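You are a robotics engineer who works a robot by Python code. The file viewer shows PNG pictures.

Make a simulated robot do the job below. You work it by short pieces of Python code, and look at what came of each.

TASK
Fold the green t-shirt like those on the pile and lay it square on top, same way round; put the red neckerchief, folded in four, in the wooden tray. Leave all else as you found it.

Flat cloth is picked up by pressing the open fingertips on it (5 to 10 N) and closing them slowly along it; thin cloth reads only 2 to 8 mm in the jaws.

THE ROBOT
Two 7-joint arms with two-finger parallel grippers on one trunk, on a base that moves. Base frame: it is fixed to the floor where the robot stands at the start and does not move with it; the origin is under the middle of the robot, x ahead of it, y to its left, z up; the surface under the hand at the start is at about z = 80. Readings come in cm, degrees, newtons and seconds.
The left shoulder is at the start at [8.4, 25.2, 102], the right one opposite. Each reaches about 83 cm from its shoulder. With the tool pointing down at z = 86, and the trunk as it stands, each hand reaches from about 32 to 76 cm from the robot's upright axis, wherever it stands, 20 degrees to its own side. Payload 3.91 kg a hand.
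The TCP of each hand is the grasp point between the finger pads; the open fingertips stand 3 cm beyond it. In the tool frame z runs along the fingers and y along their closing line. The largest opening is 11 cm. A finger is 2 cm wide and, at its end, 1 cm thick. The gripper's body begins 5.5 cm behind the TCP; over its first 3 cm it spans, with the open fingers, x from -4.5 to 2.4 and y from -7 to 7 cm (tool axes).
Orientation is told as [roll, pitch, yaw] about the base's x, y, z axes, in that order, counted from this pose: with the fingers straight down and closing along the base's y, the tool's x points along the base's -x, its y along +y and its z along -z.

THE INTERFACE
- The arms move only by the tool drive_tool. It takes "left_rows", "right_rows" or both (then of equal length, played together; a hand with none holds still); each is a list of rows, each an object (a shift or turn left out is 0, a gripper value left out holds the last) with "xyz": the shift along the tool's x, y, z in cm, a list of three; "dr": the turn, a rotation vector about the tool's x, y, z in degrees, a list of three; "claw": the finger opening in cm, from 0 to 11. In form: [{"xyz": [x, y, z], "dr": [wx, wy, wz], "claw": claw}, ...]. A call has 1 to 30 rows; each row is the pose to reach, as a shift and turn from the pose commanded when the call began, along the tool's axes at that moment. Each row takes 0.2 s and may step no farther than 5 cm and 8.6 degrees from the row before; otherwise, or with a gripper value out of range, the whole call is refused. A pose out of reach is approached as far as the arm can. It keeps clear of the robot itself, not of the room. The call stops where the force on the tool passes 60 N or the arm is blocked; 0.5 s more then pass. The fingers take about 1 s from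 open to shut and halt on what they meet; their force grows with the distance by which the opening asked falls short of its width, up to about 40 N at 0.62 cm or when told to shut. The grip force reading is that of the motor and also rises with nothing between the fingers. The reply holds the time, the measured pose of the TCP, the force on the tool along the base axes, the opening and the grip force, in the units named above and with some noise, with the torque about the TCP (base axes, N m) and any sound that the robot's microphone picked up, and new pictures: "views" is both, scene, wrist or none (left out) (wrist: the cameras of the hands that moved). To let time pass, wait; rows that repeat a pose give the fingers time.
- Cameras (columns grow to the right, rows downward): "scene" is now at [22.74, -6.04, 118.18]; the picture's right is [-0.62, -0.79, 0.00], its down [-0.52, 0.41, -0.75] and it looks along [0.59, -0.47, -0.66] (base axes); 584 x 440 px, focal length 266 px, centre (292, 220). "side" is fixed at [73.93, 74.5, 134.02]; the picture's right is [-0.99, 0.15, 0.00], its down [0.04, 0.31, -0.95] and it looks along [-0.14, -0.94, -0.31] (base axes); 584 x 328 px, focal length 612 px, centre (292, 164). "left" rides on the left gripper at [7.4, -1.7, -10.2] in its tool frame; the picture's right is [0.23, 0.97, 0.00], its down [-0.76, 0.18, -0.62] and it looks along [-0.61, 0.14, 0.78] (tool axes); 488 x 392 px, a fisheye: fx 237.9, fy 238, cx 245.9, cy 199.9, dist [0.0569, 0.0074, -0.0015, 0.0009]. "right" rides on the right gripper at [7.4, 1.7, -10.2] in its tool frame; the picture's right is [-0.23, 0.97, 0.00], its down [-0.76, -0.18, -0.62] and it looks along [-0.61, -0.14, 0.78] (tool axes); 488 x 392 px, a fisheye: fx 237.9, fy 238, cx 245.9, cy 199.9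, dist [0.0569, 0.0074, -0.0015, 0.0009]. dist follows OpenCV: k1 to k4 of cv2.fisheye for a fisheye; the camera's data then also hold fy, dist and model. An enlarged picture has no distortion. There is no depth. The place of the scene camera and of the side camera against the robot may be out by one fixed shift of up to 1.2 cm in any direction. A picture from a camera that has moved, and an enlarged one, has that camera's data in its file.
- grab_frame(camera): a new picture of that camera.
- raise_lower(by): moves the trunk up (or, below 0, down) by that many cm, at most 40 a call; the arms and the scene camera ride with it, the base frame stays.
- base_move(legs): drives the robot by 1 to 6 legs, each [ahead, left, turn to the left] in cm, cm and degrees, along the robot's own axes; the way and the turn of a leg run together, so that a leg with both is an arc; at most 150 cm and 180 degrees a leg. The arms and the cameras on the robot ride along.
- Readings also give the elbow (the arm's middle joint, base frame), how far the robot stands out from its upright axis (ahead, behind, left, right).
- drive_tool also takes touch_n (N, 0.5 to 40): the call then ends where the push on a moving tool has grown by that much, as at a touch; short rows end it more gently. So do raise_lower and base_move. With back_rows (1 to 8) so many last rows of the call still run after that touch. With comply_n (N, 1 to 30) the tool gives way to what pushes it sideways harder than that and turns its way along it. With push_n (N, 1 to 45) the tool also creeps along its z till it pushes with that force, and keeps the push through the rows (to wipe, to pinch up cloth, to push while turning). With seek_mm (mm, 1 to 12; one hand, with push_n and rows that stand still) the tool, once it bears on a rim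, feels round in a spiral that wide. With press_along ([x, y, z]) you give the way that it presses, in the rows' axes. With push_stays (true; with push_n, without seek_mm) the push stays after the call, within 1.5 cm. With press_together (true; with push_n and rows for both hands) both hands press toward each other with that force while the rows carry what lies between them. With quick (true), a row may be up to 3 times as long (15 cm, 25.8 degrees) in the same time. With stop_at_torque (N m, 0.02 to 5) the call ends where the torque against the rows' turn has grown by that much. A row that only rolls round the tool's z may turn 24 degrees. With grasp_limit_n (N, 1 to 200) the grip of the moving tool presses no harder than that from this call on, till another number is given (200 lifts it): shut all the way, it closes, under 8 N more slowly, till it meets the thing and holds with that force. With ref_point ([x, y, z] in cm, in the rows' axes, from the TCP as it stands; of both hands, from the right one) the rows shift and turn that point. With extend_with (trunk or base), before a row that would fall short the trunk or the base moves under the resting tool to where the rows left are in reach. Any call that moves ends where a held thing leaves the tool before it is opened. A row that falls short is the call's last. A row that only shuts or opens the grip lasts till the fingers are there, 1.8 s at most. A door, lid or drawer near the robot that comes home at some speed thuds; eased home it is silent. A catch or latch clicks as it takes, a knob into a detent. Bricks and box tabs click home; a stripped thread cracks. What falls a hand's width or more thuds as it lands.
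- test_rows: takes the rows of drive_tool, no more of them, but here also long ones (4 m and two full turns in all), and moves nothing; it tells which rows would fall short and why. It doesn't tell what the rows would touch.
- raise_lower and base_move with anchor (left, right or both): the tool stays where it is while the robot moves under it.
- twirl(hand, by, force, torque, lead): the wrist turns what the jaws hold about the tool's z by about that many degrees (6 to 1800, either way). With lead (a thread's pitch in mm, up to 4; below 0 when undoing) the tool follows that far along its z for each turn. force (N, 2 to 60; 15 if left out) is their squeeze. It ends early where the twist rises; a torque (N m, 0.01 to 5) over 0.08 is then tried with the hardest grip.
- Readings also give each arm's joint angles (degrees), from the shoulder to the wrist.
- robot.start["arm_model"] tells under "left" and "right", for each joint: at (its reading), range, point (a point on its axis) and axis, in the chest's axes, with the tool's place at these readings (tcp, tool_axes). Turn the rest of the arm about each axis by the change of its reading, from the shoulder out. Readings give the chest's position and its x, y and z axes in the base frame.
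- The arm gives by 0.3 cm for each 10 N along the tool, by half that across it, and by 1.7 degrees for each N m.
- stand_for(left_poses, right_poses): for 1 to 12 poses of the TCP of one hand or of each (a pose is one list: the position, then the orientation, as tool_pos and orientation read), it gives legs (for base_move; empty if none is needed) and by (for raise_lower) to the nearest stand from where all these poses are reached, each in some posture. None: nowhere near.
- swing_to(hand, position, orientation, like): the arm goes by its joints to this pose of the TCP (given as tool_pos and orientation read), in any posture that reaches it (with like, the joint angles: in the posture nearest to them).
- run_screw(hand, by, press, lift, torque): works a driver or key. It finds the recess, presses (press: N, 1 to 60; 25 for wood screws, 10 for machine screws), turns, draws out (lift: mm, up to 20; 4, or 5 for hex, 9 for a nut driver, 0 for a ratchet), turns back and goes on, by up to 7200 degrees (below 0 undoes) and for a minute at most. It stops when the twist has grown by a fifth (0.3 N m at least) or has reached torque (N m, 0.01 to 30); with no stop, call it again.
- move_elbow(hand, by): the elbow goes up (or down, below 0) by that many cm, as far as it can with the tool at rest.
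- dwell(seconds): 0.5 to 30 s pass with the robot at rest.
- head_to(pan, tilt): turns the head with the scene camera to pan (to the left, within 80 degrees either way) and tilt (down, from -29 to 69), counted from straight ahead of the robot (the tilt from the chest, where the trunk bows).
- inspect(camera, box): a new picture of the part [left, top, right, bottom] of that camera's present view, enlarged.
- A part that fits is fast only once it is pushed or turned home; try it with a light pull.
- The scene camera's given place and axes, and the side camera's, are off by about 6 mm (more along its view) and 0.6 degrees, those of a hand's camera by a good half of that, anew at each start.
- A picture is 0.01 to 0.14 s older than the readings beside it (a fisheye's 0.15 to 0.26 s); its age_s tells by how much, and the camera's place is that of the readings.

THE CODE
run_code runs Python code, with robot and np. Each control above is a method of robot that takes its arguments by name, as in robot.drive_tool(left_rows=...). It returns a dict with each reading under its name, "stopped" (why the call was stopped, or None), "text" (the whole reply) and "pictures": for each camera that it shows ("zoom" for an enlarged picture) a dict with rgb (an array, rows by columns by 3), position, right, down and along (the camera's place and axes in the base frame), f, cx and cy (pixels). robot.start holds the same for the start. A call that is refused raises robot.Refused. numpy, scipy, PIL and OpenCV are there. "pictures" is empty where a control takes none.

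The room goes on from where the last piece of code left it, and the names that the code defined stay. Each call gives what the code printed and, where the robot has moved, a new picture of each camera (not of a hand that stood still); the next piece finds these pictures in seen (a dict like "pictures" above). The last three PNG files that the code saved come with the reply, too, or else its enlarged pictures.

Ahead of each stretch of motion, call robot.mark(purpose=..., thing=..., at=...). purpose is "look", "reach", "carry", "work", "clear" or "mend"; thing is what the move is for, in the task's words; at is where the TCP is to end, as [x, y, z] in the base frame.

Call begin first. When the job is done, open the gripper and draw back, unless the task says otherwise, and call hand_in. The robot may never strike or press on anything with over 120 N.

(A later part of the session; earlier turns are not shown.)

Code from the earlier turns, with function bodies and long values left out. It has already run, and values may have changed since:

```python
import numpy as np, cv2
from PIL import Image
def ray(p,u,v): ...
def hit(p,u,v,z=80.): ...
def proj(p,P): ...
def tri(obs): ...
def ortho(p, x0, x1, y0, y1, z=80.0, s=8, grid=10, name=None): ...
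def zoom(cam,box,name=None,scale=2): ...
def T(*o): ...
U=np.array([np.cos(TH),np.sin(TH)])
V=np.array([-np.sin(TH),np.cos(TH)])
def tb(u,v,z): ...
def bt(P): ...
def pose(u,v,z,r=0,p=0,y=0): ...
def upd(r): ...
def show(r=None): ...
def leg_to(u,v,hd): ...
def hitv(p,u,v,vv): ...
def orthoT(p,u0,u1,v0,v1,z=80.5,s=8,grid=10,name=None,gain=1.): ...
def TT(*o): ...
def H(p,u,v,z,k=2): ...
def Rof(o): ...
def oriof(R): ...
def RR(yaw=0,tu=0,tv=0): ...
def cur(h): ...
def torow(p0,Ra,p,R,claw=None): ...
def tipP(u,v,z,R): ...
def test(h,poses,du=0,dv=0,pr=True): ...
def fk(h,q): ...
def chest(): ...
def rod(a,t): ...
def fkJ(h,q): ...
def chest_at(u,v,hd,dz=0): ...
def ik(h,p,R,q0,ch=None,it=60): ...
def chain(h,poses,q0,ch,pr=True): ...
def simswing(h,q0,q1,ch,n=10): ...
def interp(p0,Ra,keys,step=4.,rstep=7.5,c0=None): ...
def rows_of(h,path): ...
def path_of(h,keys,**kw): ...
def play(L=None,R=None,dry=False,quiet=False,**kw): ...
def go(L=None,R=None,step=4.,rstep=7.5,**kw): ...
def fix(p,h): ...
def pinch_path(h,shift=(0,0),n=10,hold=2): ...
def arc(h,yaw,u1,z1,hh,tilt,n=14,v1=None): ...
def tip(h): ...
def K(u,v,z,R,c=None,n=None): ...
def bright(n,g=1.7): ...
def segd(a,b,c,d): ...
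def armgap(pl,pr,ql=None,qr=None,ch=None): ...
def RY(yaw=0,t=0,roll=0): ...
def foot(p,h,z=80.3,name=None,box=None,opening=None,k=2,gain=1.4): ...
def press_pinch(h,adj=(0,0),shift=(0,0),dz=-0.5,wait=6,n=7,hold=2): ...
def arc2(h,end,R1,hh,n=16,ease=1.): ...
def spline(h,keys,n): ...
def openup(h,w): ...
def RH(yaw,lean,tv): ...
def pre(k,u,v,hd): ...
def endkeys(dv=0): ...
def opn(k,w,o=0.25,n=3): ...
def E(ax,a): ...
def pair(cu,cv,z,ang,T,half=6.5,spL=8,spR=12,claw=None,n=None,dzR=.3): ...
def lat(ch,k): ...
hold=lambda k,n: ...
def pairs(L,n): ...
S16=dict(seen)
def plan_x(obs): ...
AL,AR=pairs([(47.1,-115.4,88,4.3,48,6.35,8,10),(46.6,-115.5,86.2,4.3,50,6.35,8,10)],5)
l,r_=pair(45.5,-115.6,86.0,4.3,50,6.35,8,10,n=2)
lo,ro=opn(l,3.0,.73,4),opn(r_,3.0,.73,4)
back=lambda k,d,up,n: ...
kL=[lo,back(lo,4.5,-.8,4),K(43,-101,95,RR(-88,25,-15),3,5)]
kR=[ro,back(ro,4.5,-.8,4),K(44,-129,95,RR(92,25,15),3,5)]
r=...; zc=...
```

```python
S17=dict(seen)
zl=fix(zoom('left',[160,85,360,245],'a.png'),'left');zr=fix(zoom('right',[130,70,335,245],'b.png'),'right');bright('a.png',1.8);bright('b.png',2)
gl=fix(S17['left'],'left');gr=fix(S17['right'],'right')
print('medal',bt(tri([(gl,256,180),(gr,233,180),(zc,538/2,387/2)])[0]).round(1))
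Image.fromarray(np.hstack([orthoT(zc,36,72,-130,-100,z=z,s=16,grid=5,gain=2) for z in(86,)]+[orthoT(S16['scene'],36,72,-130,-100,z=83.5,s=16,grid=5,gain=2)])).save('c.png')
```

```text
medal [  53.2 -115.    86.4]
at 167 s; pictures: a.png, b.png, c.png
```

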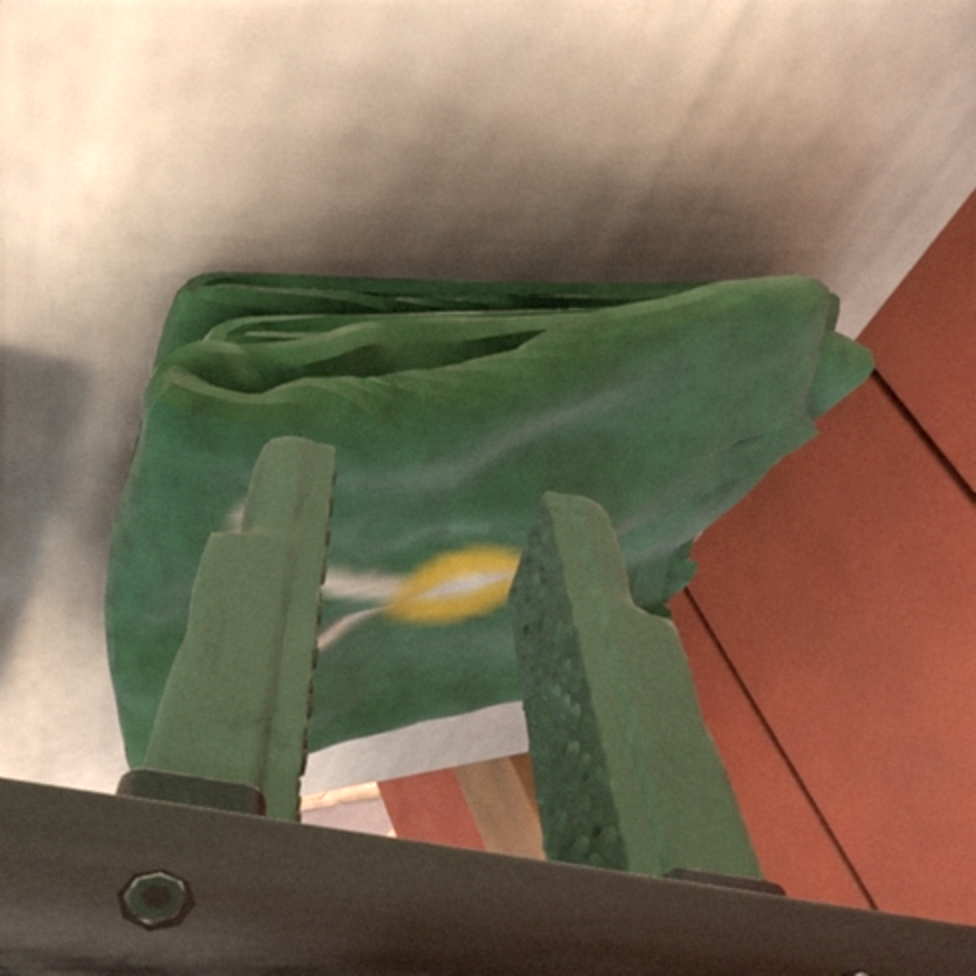

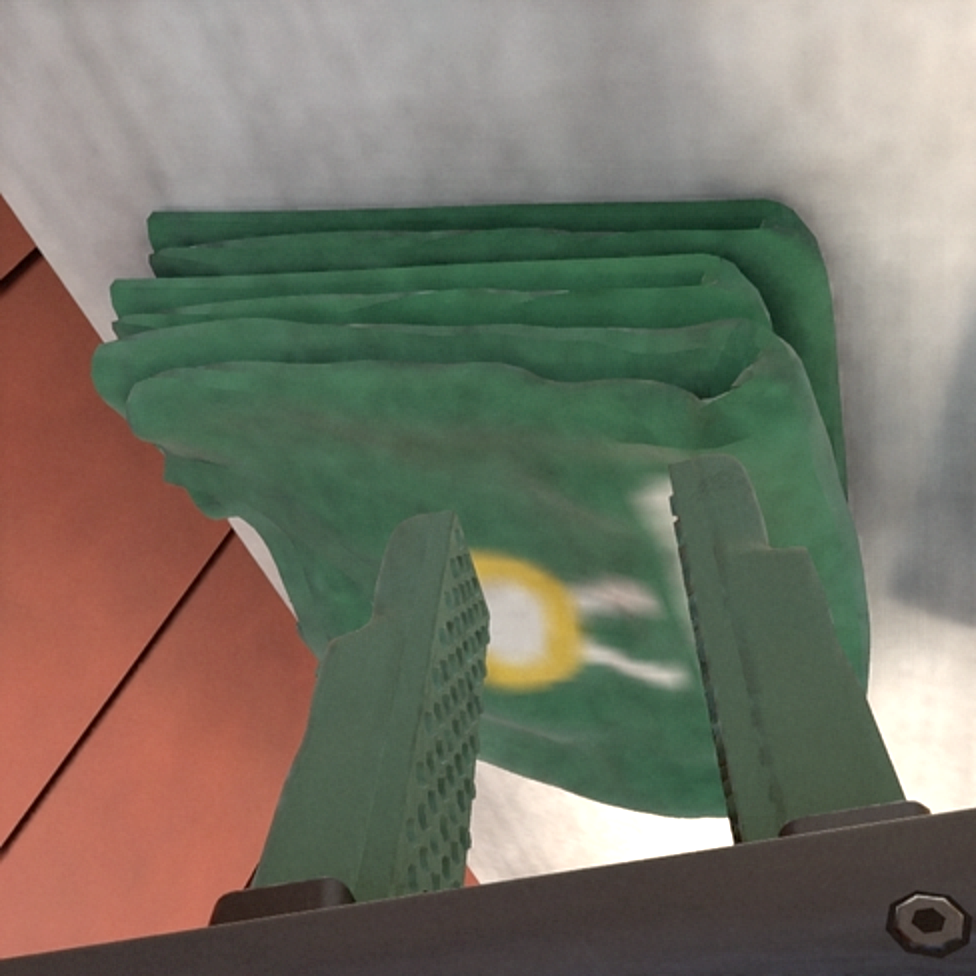

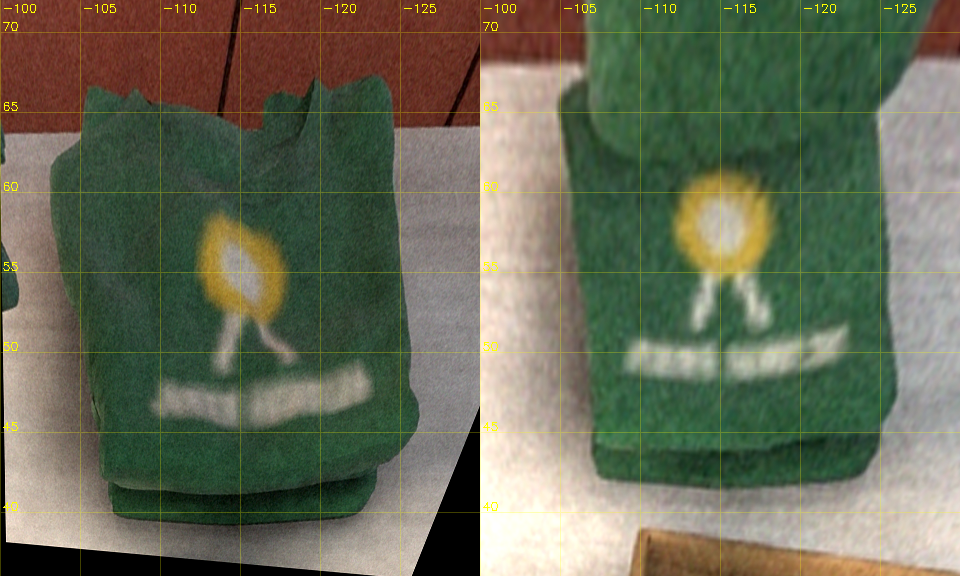

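```python
P=lambda u,z,n,T=35:pair(u,-115.4+(u-44)*.075,z,4.3,T,6.3,8,10,claw=.3,n=n,dzR=.2)
ks=[P(39.8,89,5),P(40.2,86.0,2),P(44.6,85.9,9)]
kL=[k[0] for k in ks];kR=[k[1] for k in ks]
r=go(kL,kR,dry=True)
if 'every row' in r['text']:
    robot.mark(purpose='work',thing='green t-shirt (square it on the pile)',at=kL[-1][0].tolist())
    r=go(kL,kR)
    zs3=zoom('side',[30,100,145,164],'c.png');bright('c.png',1.8)
    zl=zoom('left',[130,20,380,270],'a.png');zr=zoom('right',[120,20,370,270],'b.png');bright('a.png',1.8);bright('b.png',1.8)
```

```text
16 rows: every row is in reach
t 171.0 stopped None
left uvz [  42.4  -108.76   88.35] ori [35.3, -6.2, -80.5] F [-0.6, 1.3, 0.4] open 0.28 grip 0.1 q [145.4, 9.8, -111.9, 101.8, 69.5, -67.9, 16.3]
right uvz [  43.44 -122.31   88.6 ] ori [-35.6, -8.1, 109.9] F [0.3, -0.1, 0.5] open 0.34 grip 0.1 q [130.1, 45.2, -95.5, 112.3, 67.3, -60.5, -28.4]
base uv [ -13.6 -102.7] 4.4 chest [48.7, -118.59, 104.01] bow 34.1
TEXT ["left joints allow a turn about the tool's z of: [190.0, -220.0]", "right joints allow a turn about the tool's z of: [210.0, -150.0]"]
at 174 s; pictures: scene, right, left, side, c.png, a.png, b.png
```

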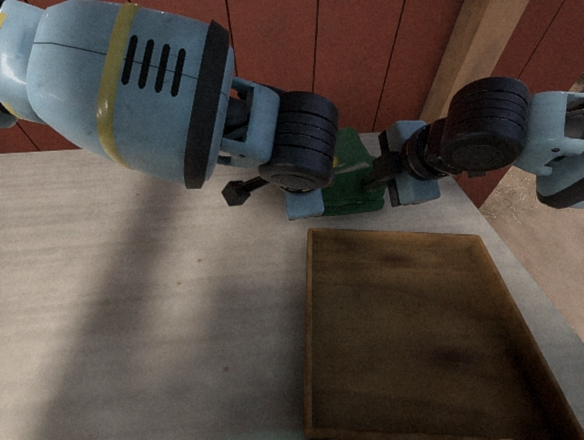

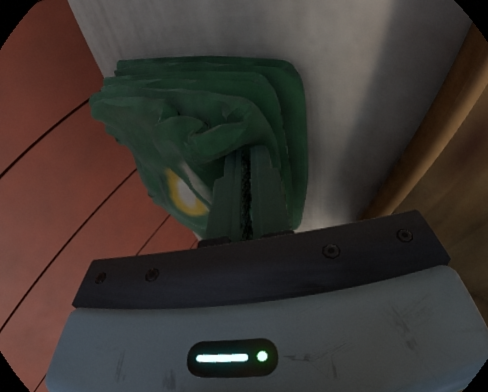

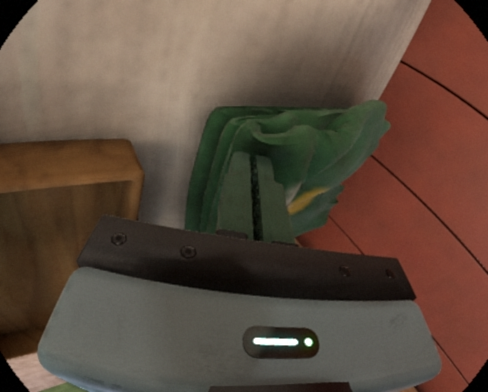

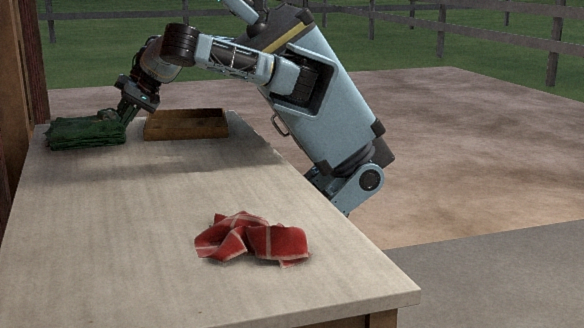

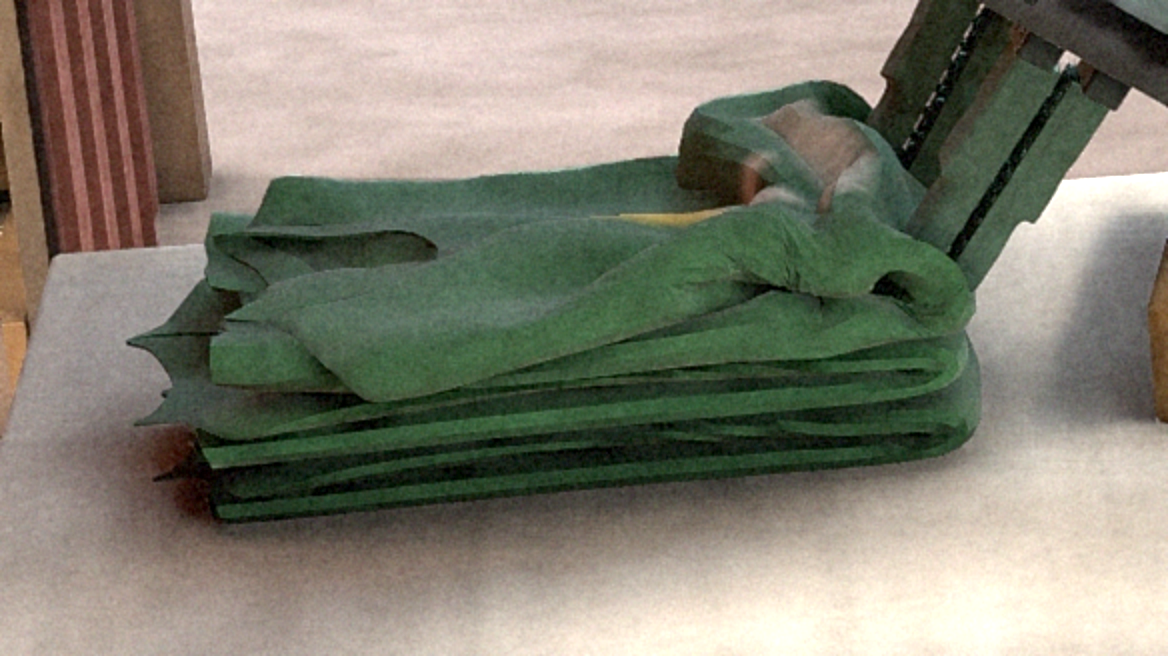

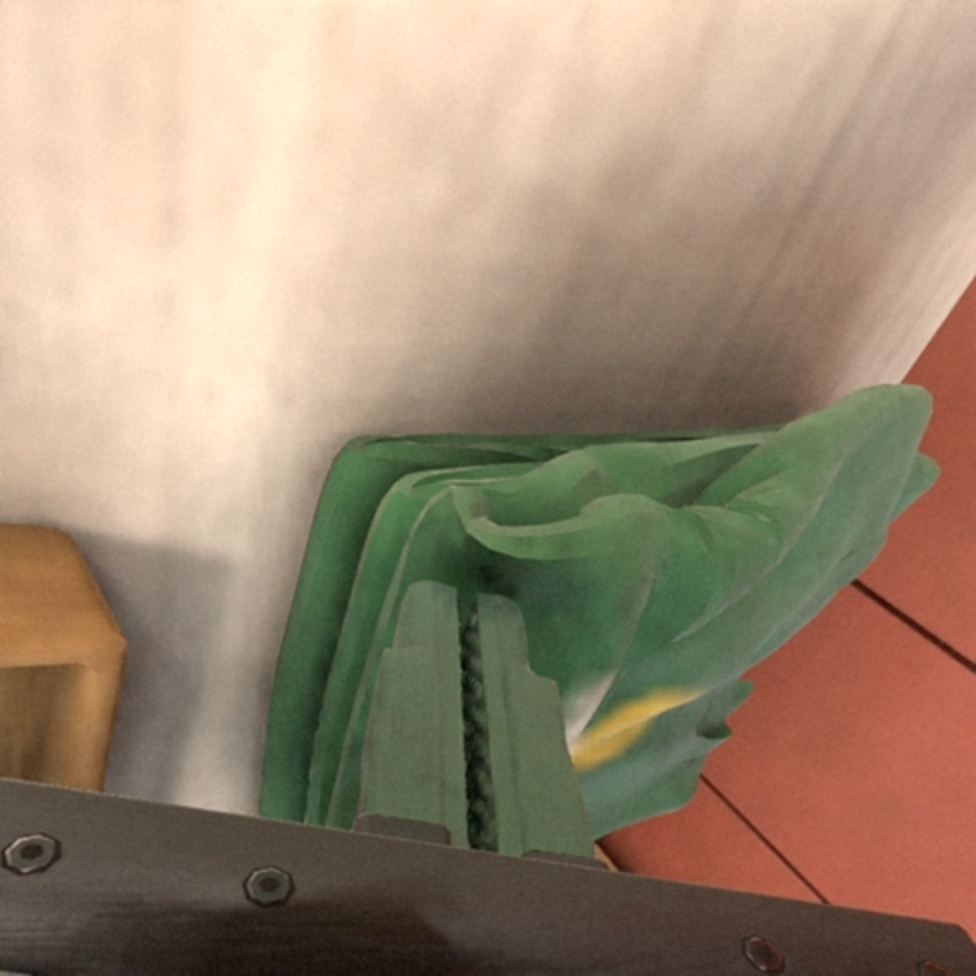

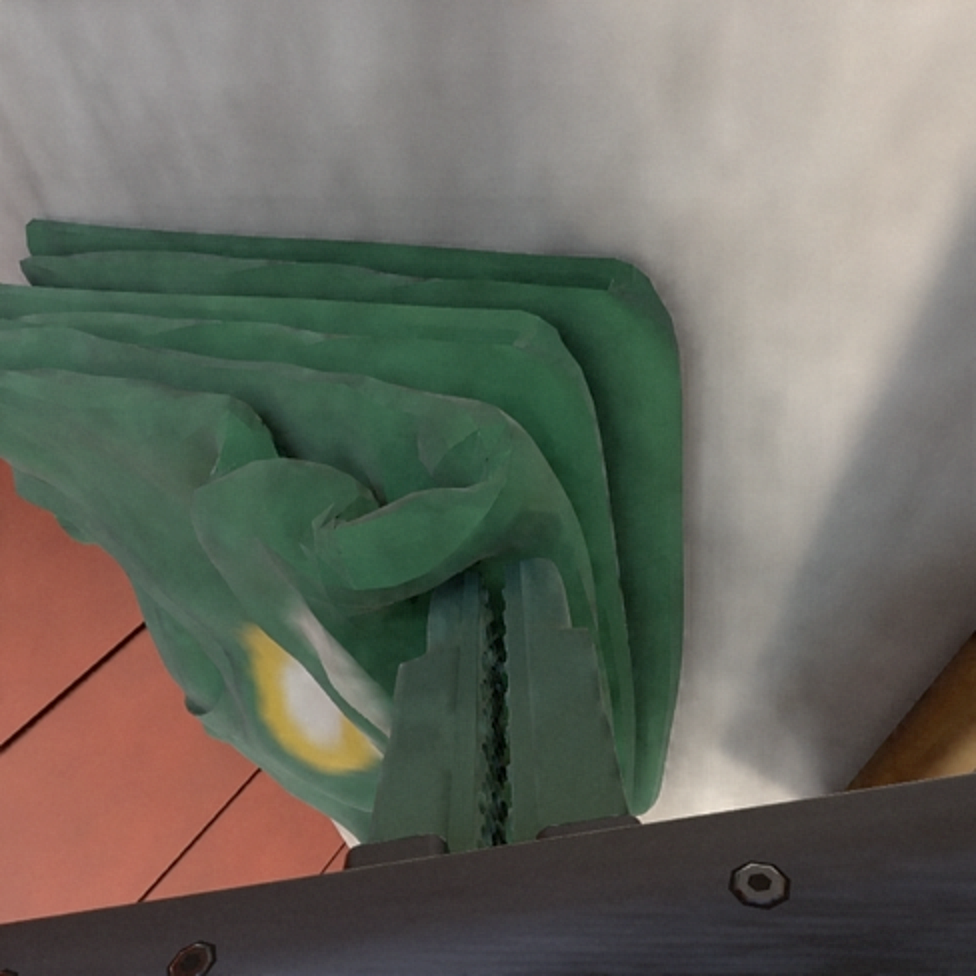

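```python
ks=[P(45,90.3,3,33),P(52,91,3,28),P(56.3,88,2,25),P(56.5,85.1,3,25),P(59.7,85.1,7,25)]
kL=[k[0] for k in ks];kR=[k[1] for k in ks]
r=go(kL,kR,dry=True)
if 'every row' in r['text']:
    robot.mark(purpose='work',thing='green t-shirt (smooth the top half toward the collar)',at=kL[-1][0].tolist())
    r=go(kL,kR)
    zs3=zoom('side',[30,100,145,164],'c.png');bright('c.png',1.8)
    zl=zoom('left',[60,20,380,280],'a.png');zr=zoom('right',[120,20,440,280],'b.png');bright('a.png',1.8);bright('b.png',1.8)
```

```text
18 rows: every row is in reach
t 180.9 stopped None
left uvz [  57.7  -107.74   88.06] ori [25.0, -7.6, -79.5] F [-3.5, 0.3, 6.2] open 0.28 grip 0.3 q [133.7, 2.8, -105.7, 54.4, 88.7, -64.0, -27.8]
right uvz [  58.74 -121.13   88.35] ori [-25.2, -9.1, 108.1] F [-4.1, -1.5, 8.1] open 0.34 grip 0.1 q [126.8, 18.9, -90.8, 57.0, 89.2, -64.9, -62.9]
base uv [ -13.6 -102.6] 4.4 chest [48.53, -118.61, 104.02] bow 33.9
TEXT ["left joints allow a turn about the tool's z of: [140.0, -200.0]", "right joints allow a turn about the tool's z of: [230.0, -100.0]"]
at 184 s; pictures: scene, right, left, side, c.png, a.png, b.png
```

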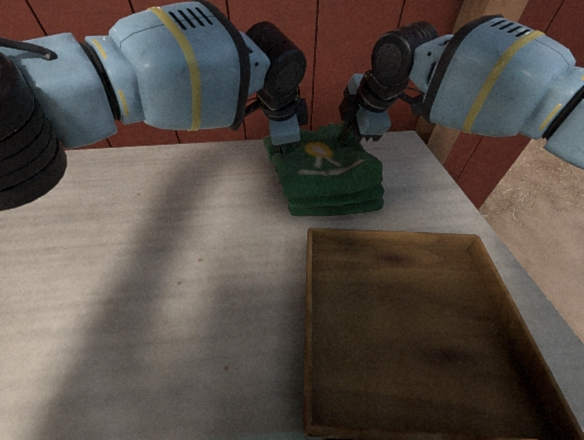

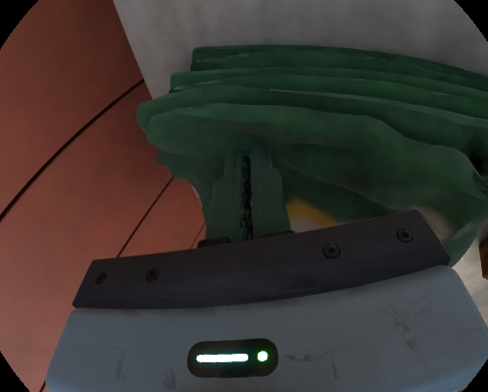

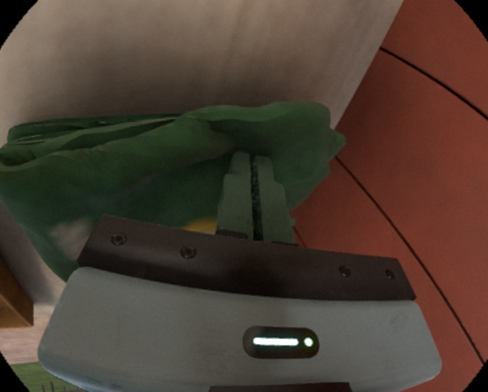

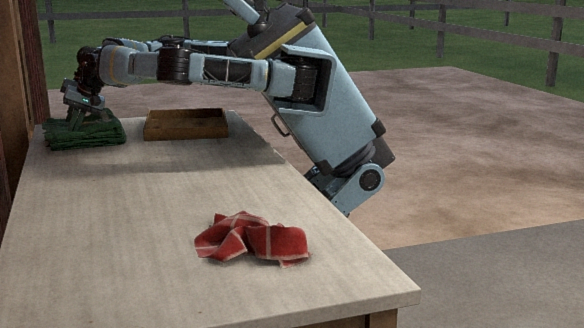

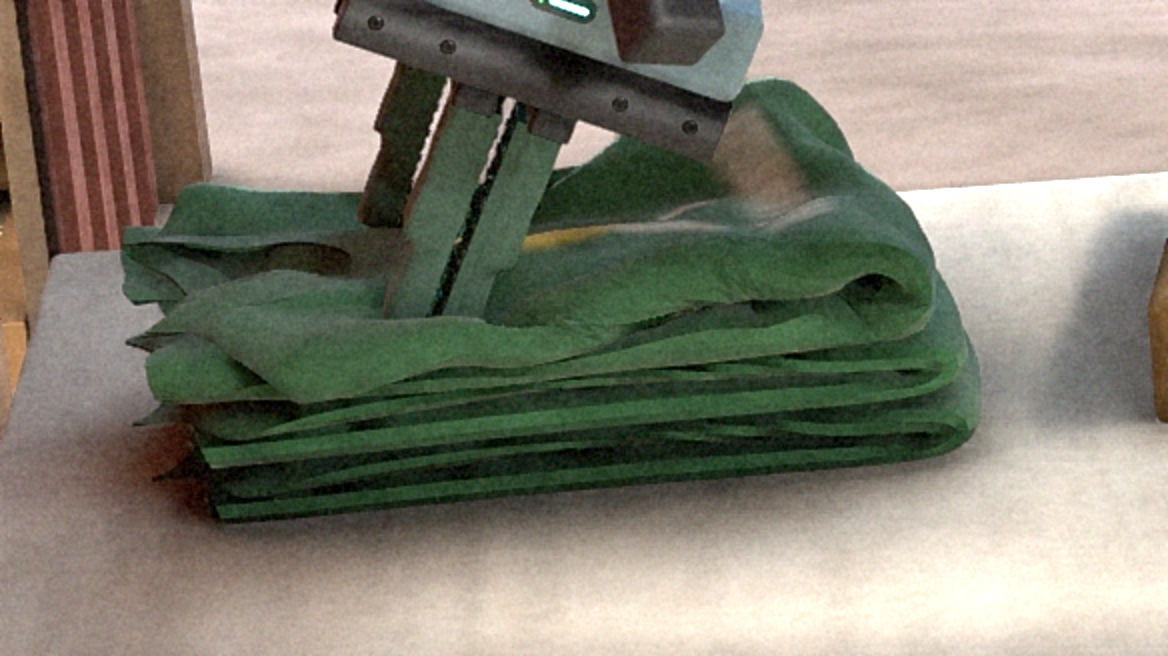

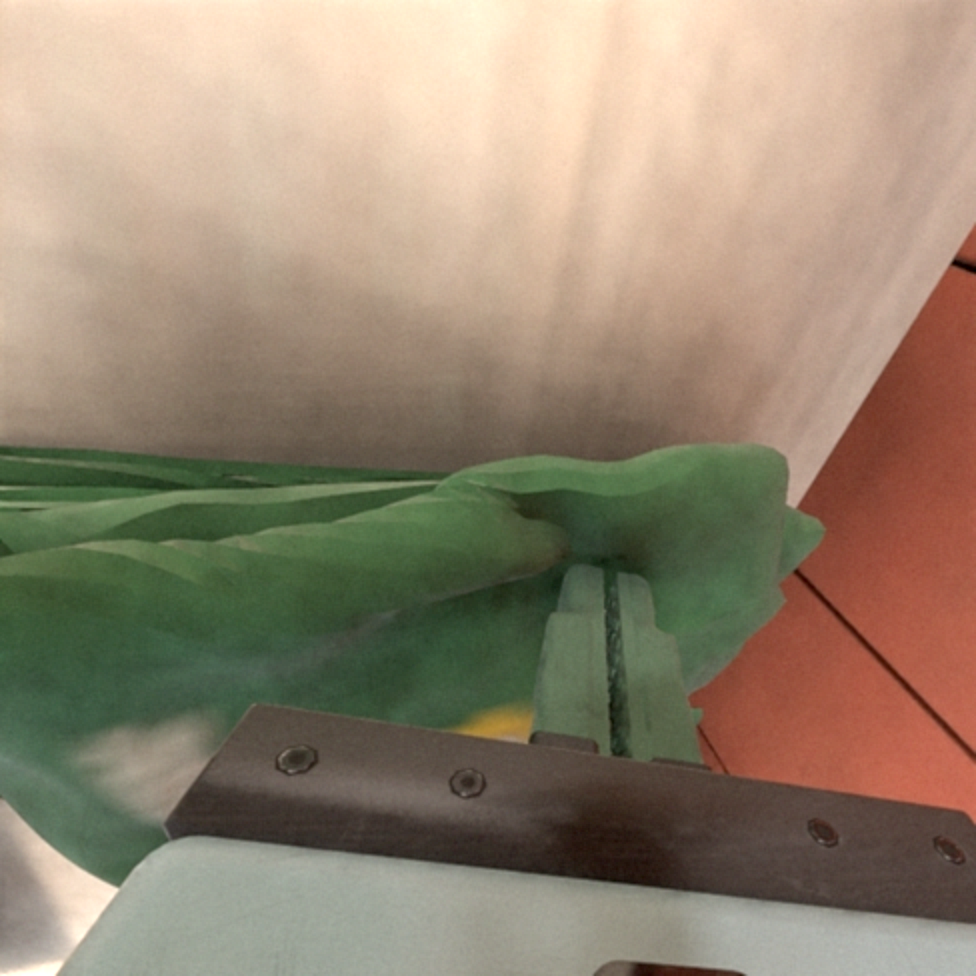

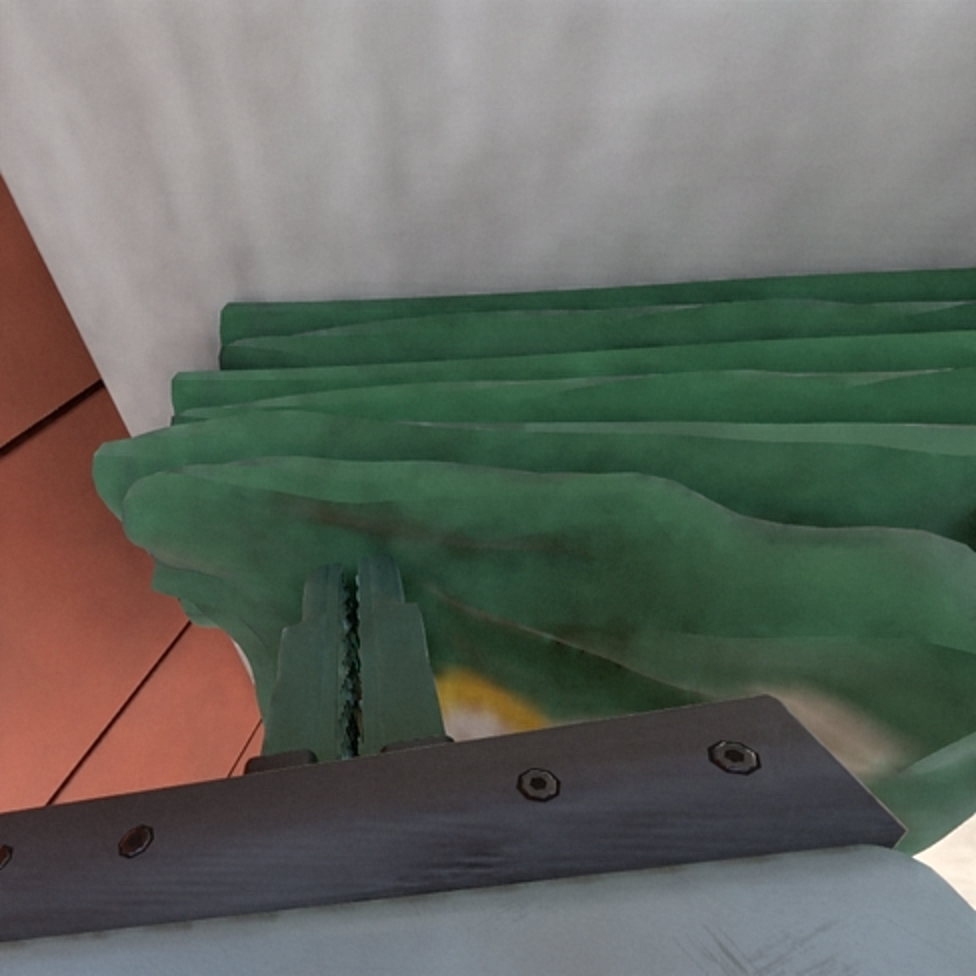

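```python
ks=[P(59,88.5,2,24),P(54,91.5,2,20),P(48.5,91.5,2,15)]
kL=[k[0] for k in ks];kR=[k[1] for k in ks]
r=go(kL,kR,dry=True)
if 'every row' in r['text']:
    robot.mark(purpose='work',thing='green t-shirt (flatten the fold end)',at=kL[-1][0].tolist())
    r=go(kL,kR)
    zs3=zoom('side',[30,100,145,164],'c.png');bright('c.png',1.8)
    zl=zoom('left',[130,20,420,260],'a.png');zr=zoom('right',[70,20,370,260],'b.png');bright('a.png',1.8);bright('b.png',1.8)
```

```text
6 rows: every row is in reach
t 190.0 stopped None
left uvz [  47.44 -108.31   94.06] ori [15.4, -7.8, -78.2] F [0.4, 0.5, 0.3] open 0.28 grip 0.1 q [142.7, 9.7, -101.2, 76.1, 97.0, -75.0, -15.5]
right uvz [  48.44 -121.97   94.08] ori [-15.4, -9.6, 106.4] F [0.0, 0.0, -0.3] open 0.34 grip 0.1 q [134.1, 30.9, -89.4, 81.6, 95.1, -79.0, -49.4]
base uv [ -13.6 -102.6] 4.4 chest [48.73, -118.61, 103.94] bow 34.1
TEXT ["left joints allow a turn about the tool's z of: [150.0, -190.0]", "right joints allow a turn about the tool's z of: [220.0, -120.0]"]
at 190 s; pictures: scene, right, left, side, c.png, a.png, b.png
```

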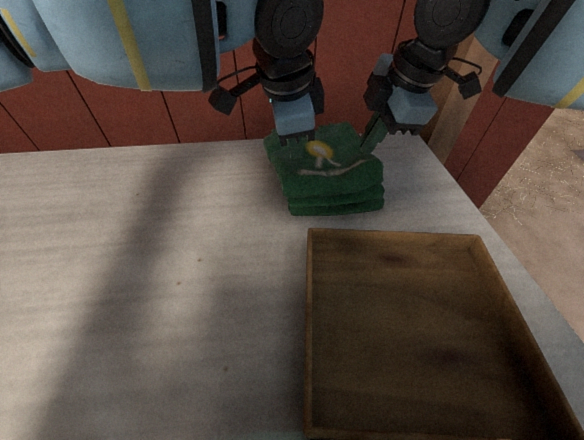

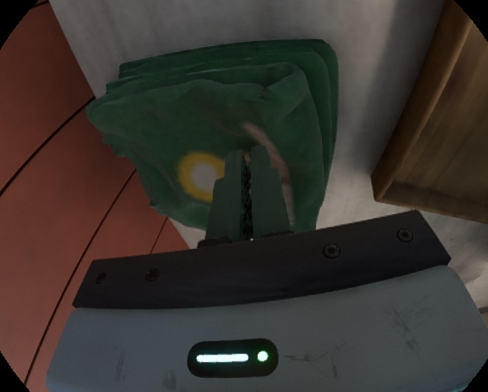

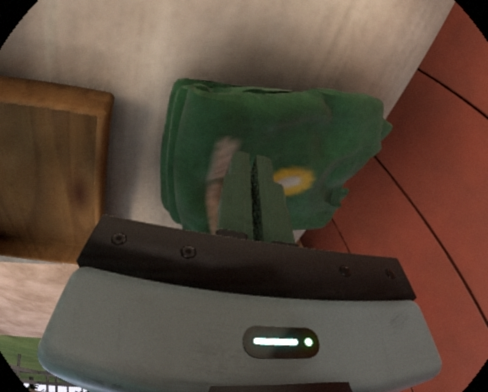

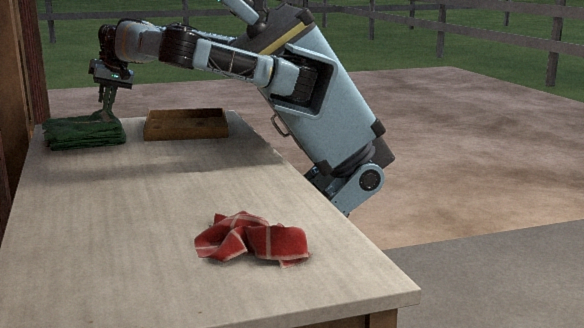

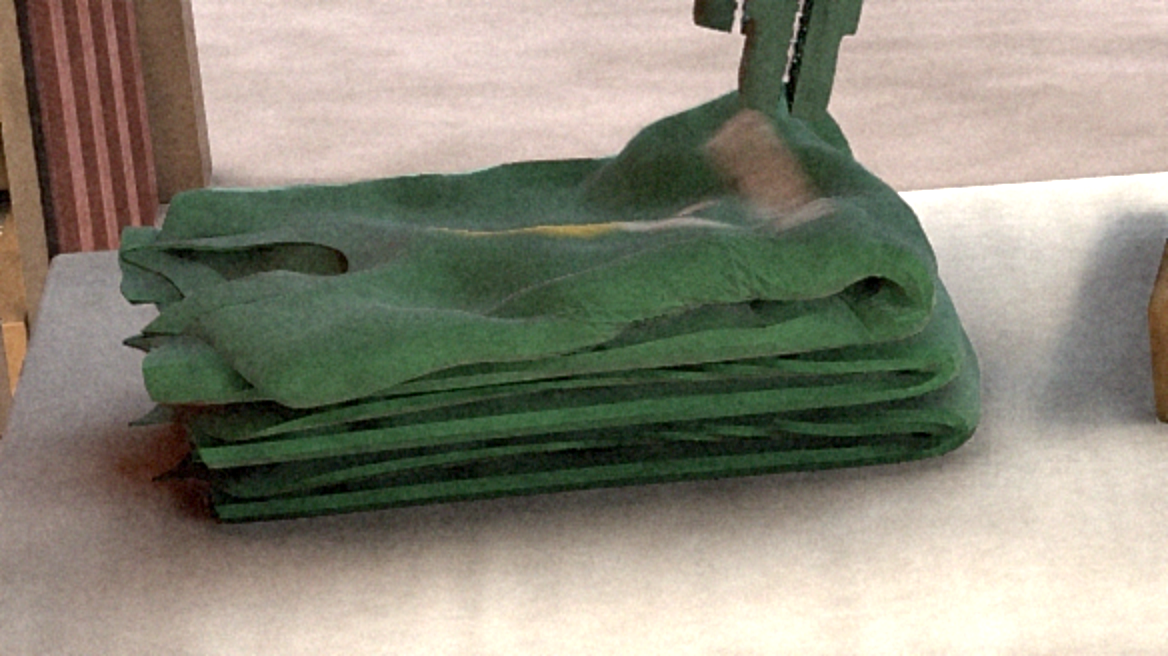

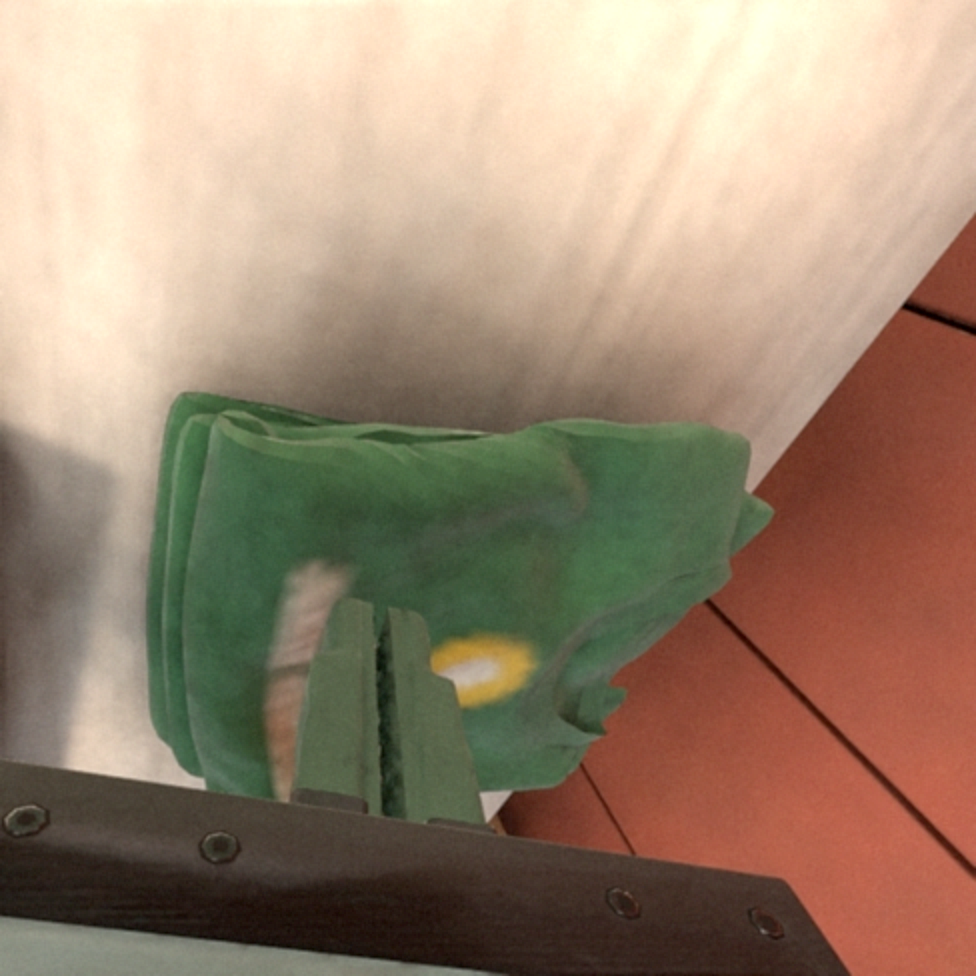

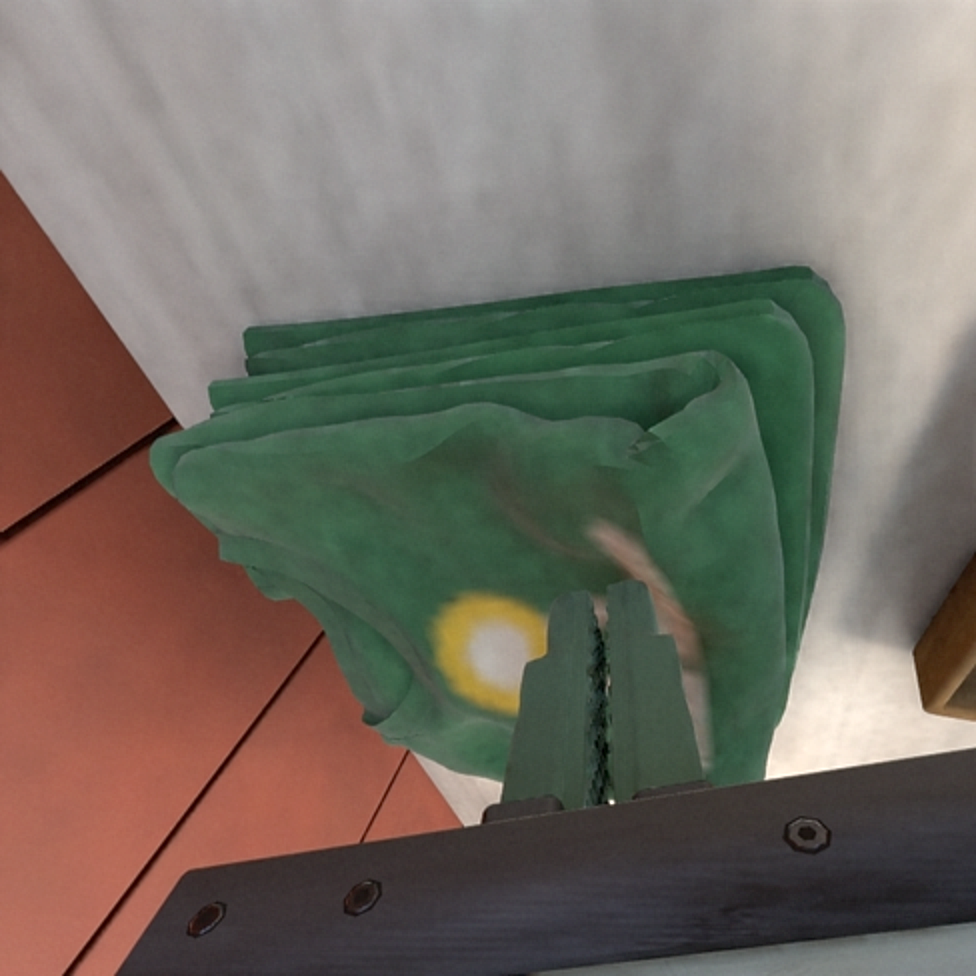

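```python
P2=lambda u,z,n,T=0,half=6.6:pair(u,-115.7+(u-44)*.075,z,4.3,T,half,8,10,claw=2.2,n=n,dzR=.2)
ks=[P2(48.6,89.5,3,4),P2(47.2,86.8,4),P2(46.7,85.8,2)]
kL=[k[0] for k in ks];kR=[k[1] for k in ks]
r=go(kL,kR,dry=True)
if 'every row' in r['text']:
    robot.mark(purpose='work',thing='green t-shirt (flatten the fold end)',at=kL[-1][0].tolist())
    r=go(kL,kR,quiet=True)
    r=go([hold(kL[-1],6)],[hold(kR[-1],6)],push_n=6)
    print(tip('left'),tip('right'))
    zs3=zoom('side',[30,100,145,164],'c.png');bright('c.png',1.8)
    zl=zoom('left',[130,20,420,260],'a.png');zr=zoom('right',[70,20,370,260],'b.png');bright('a.png',1.8);bright('b.png',1.8)
```

```text
9 rows: every row is in reach
TEXT ["left joints allow a turn about the tool's z of: [150.0, -210.0]", "right joints allow a turn about the tool's z of: [230.0, -110.0]"]
t 193.8 stopped None
left uvz [  46.18 -108.58   88.13] ori [0.0, -8.2, -76.0] F [-0.5, 0.3, 4.3] open 2.16 grip 0.1 q [134.5, 7.5, -99.9, 67.4, 105.8, -78.6, -22.3]
right uvz [  47.24 -122.5    88.33] ori [-0.1, -10.0, 104.2] F [1.3, -0.5, 5.0] open 2.24 grip 0.6 q [129.1, 26.6, -91.0, 71.8, 101.9, -86.6, -54.5]
base uv [ -13.6 -102.6] 4.4 chest [48.68, -118.61, 103.94] bow 34.1
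TEXT ["left joints allow a turn about the tool's z of: [150.0, -200.0]", "right joints allow a turn about the tool's z of: [230.0, -110.0]"]
[  46.20724985 -109.00905897   85.16067131] [  47.19970307 -121.98023193   85.37558124]
at 194 s; pictures: scene, right, left, side, c.png, a.png, b.png
```

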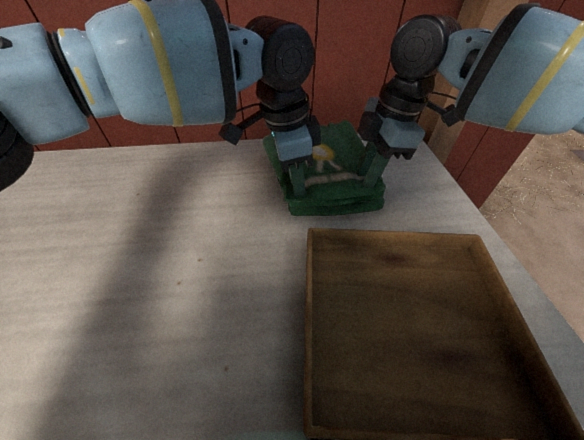

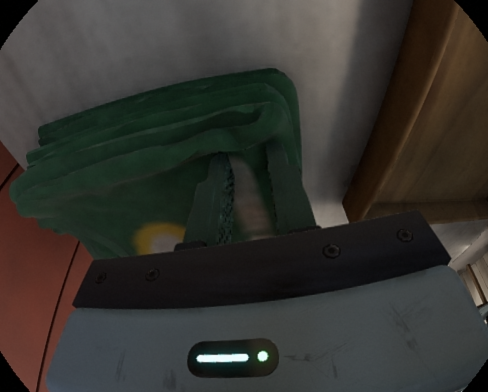

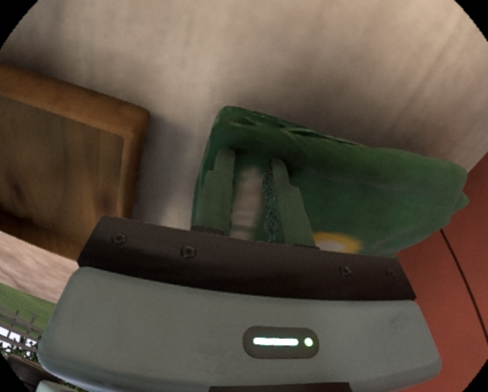

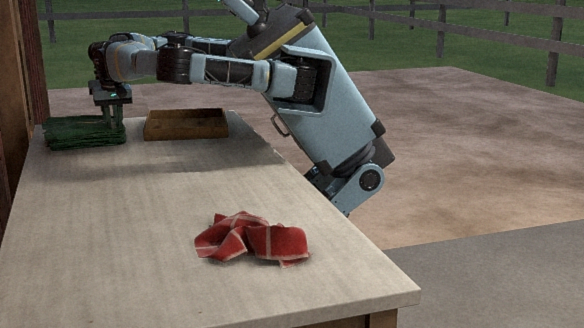

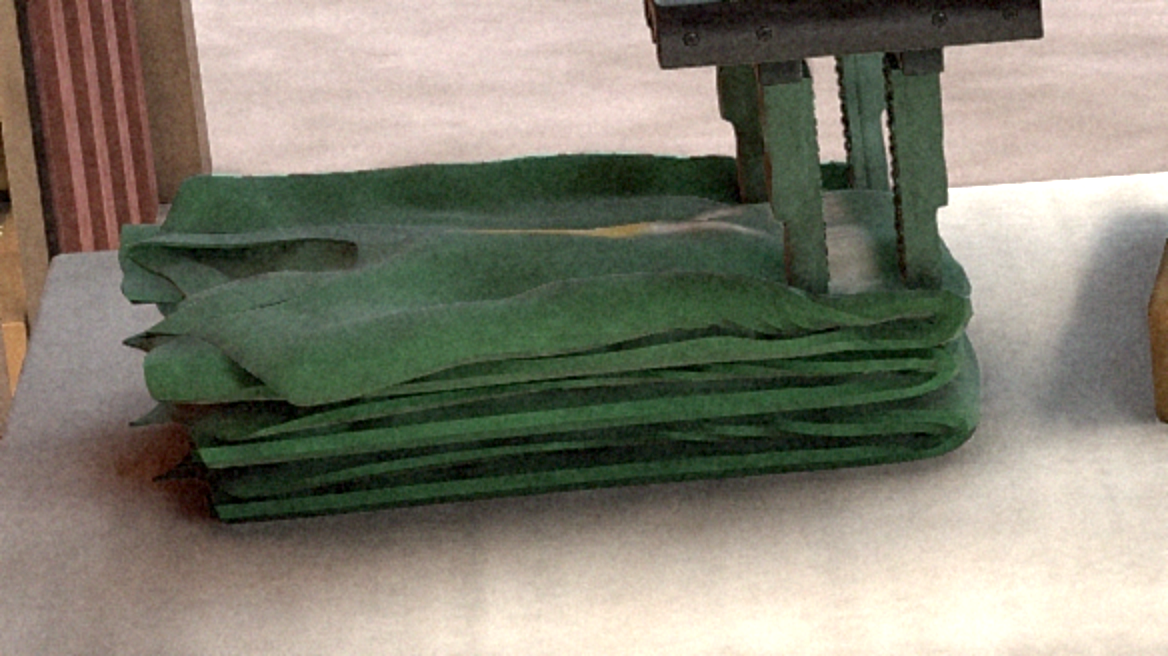

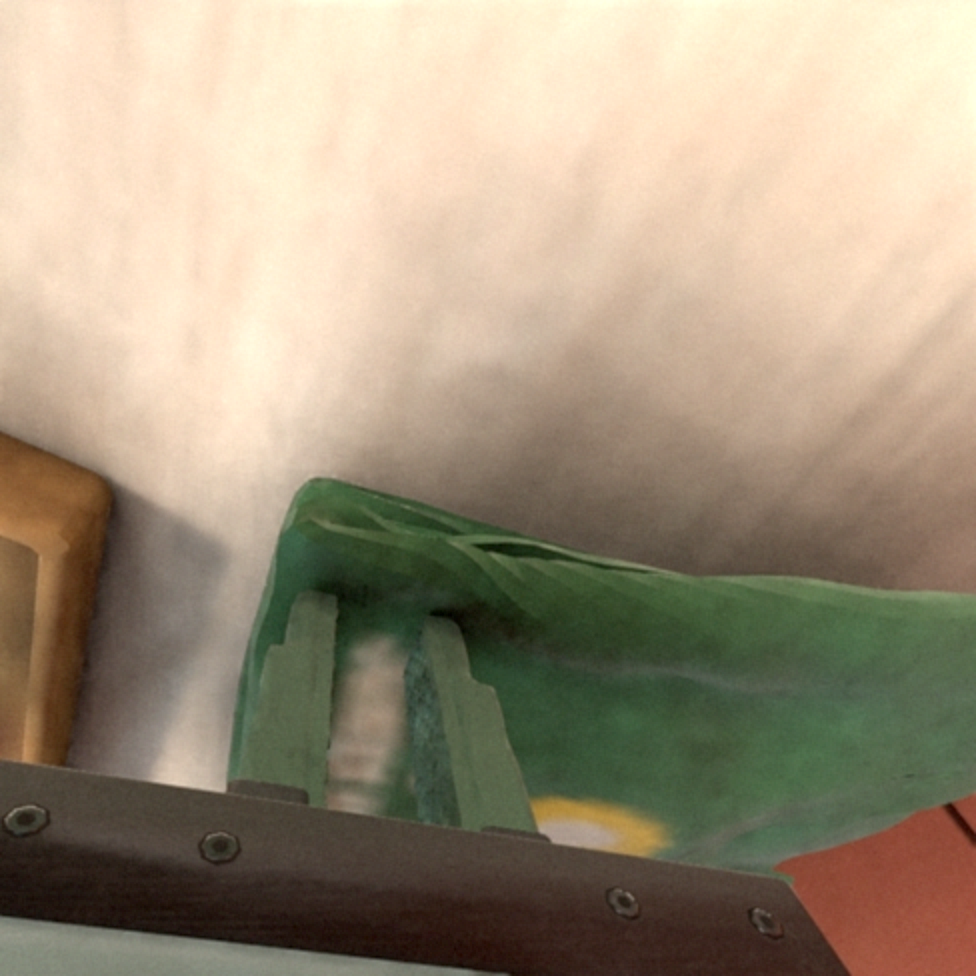

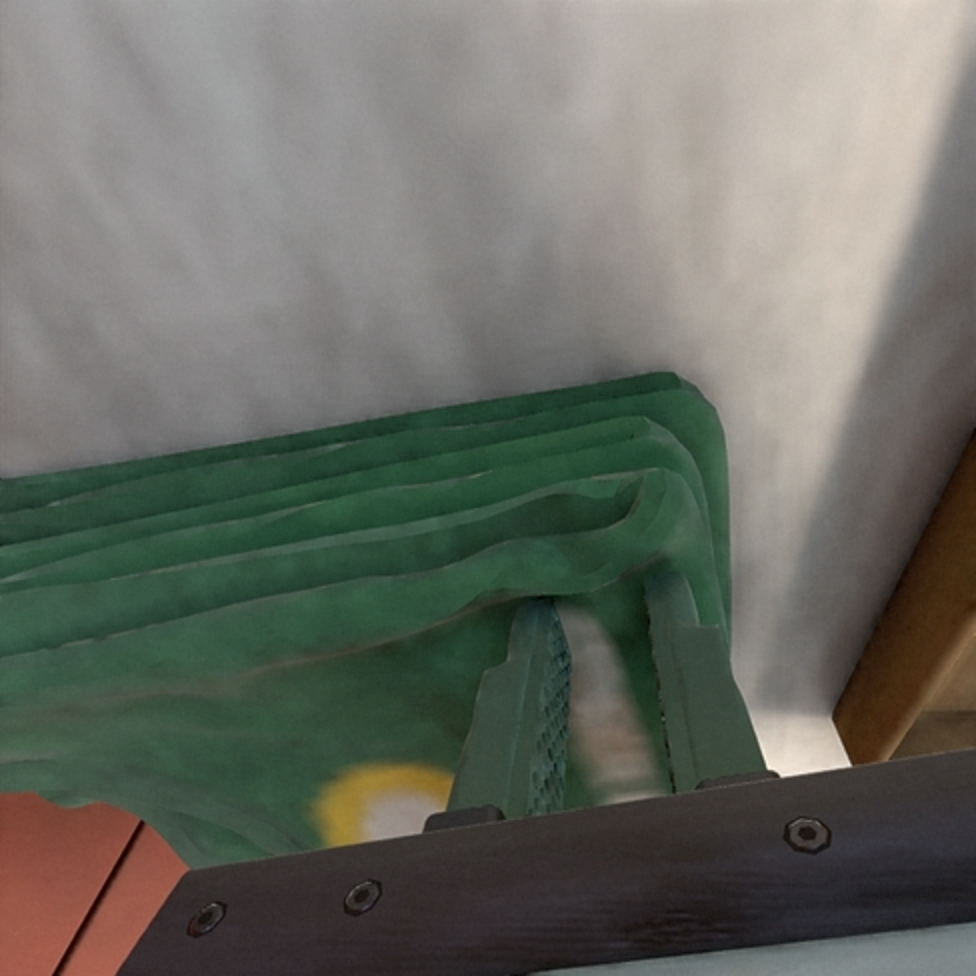

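```python
def shifted(h,du,dv,dz=0,c=None,n=None):
    p,R=cur(h);k=(p+np.array([*(du*U+dv*V),dz]),R,c);return k if n is None else k+(n,)
r=go([shifted('left',-.8,-.2,n=4)],[shifted('right',-.9,-.2,n=4)],push_n=4,quiet=True)
kL=[shifted('left',0,0,4,n=3),K(41,-101,96,RR(-88,8,-10),3,4)];kR=[shifted('right',0,0,4,n=3),K(40,-128,96,RR(92,8,10),3,4)]
robot.mark(purpose='clear',thing='green t-shirt',at=kL[-1][0].tolist())
r=go(kL,kR)
zs3=zoom('side',[30,100,145,164],'c.png');bright('c.png',1.8)
zc=zoom('scene',[250,105,410,226],'a.png');bright('a.png',2)
Image.fromarray(np.hstack([orthoT(zc,36,72,-130,-100,z=z,s=16,grid=5,gain=2) for z in(86,)]+[orthoT(S16['scene'],36,72,-130,-100,z=83.5,s=16,grid=5,gain=2)])).save('b.png')
```

```text
TEXT ["left joints allow a turn about the tool's z of: [150.0, -200.0]", "right joints allow a turn about the tool's z of: [230.0, -120.0]"]
t 197.4 stopped None
left uvz [  40.49 -100.55   98.8 ] ori [7.6, -10.4, -78.9] F [0.2, 0.4, 0.4] open 2.97 grip 0.0 q [147.1, 26.5, -95.5, 95.6, 106.0, -80.9, -13.7]
right uvz [  39.54 -128.52   98.76] ori [-8.0, -9.7, 102.2] F [0.0, 0.2, -0.2] open 3.05 grip 0.1 q [138.5, 45.1, -85.2, 96.4, 103.1, -91.1, -43.8]
base uv [ -13.6 -102.6] 4.4 chest [48.72, -118.59, 104.02] bow 34.0
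TEXT ["left joints allow a turn about the tool's z of: [160.0, -190.0]", "right joints allow a turn about the tool's z of: [220.0, -130.0]"]
at 197 s; pictures: scene, right, left, side, c.png, a.png, b.png
```

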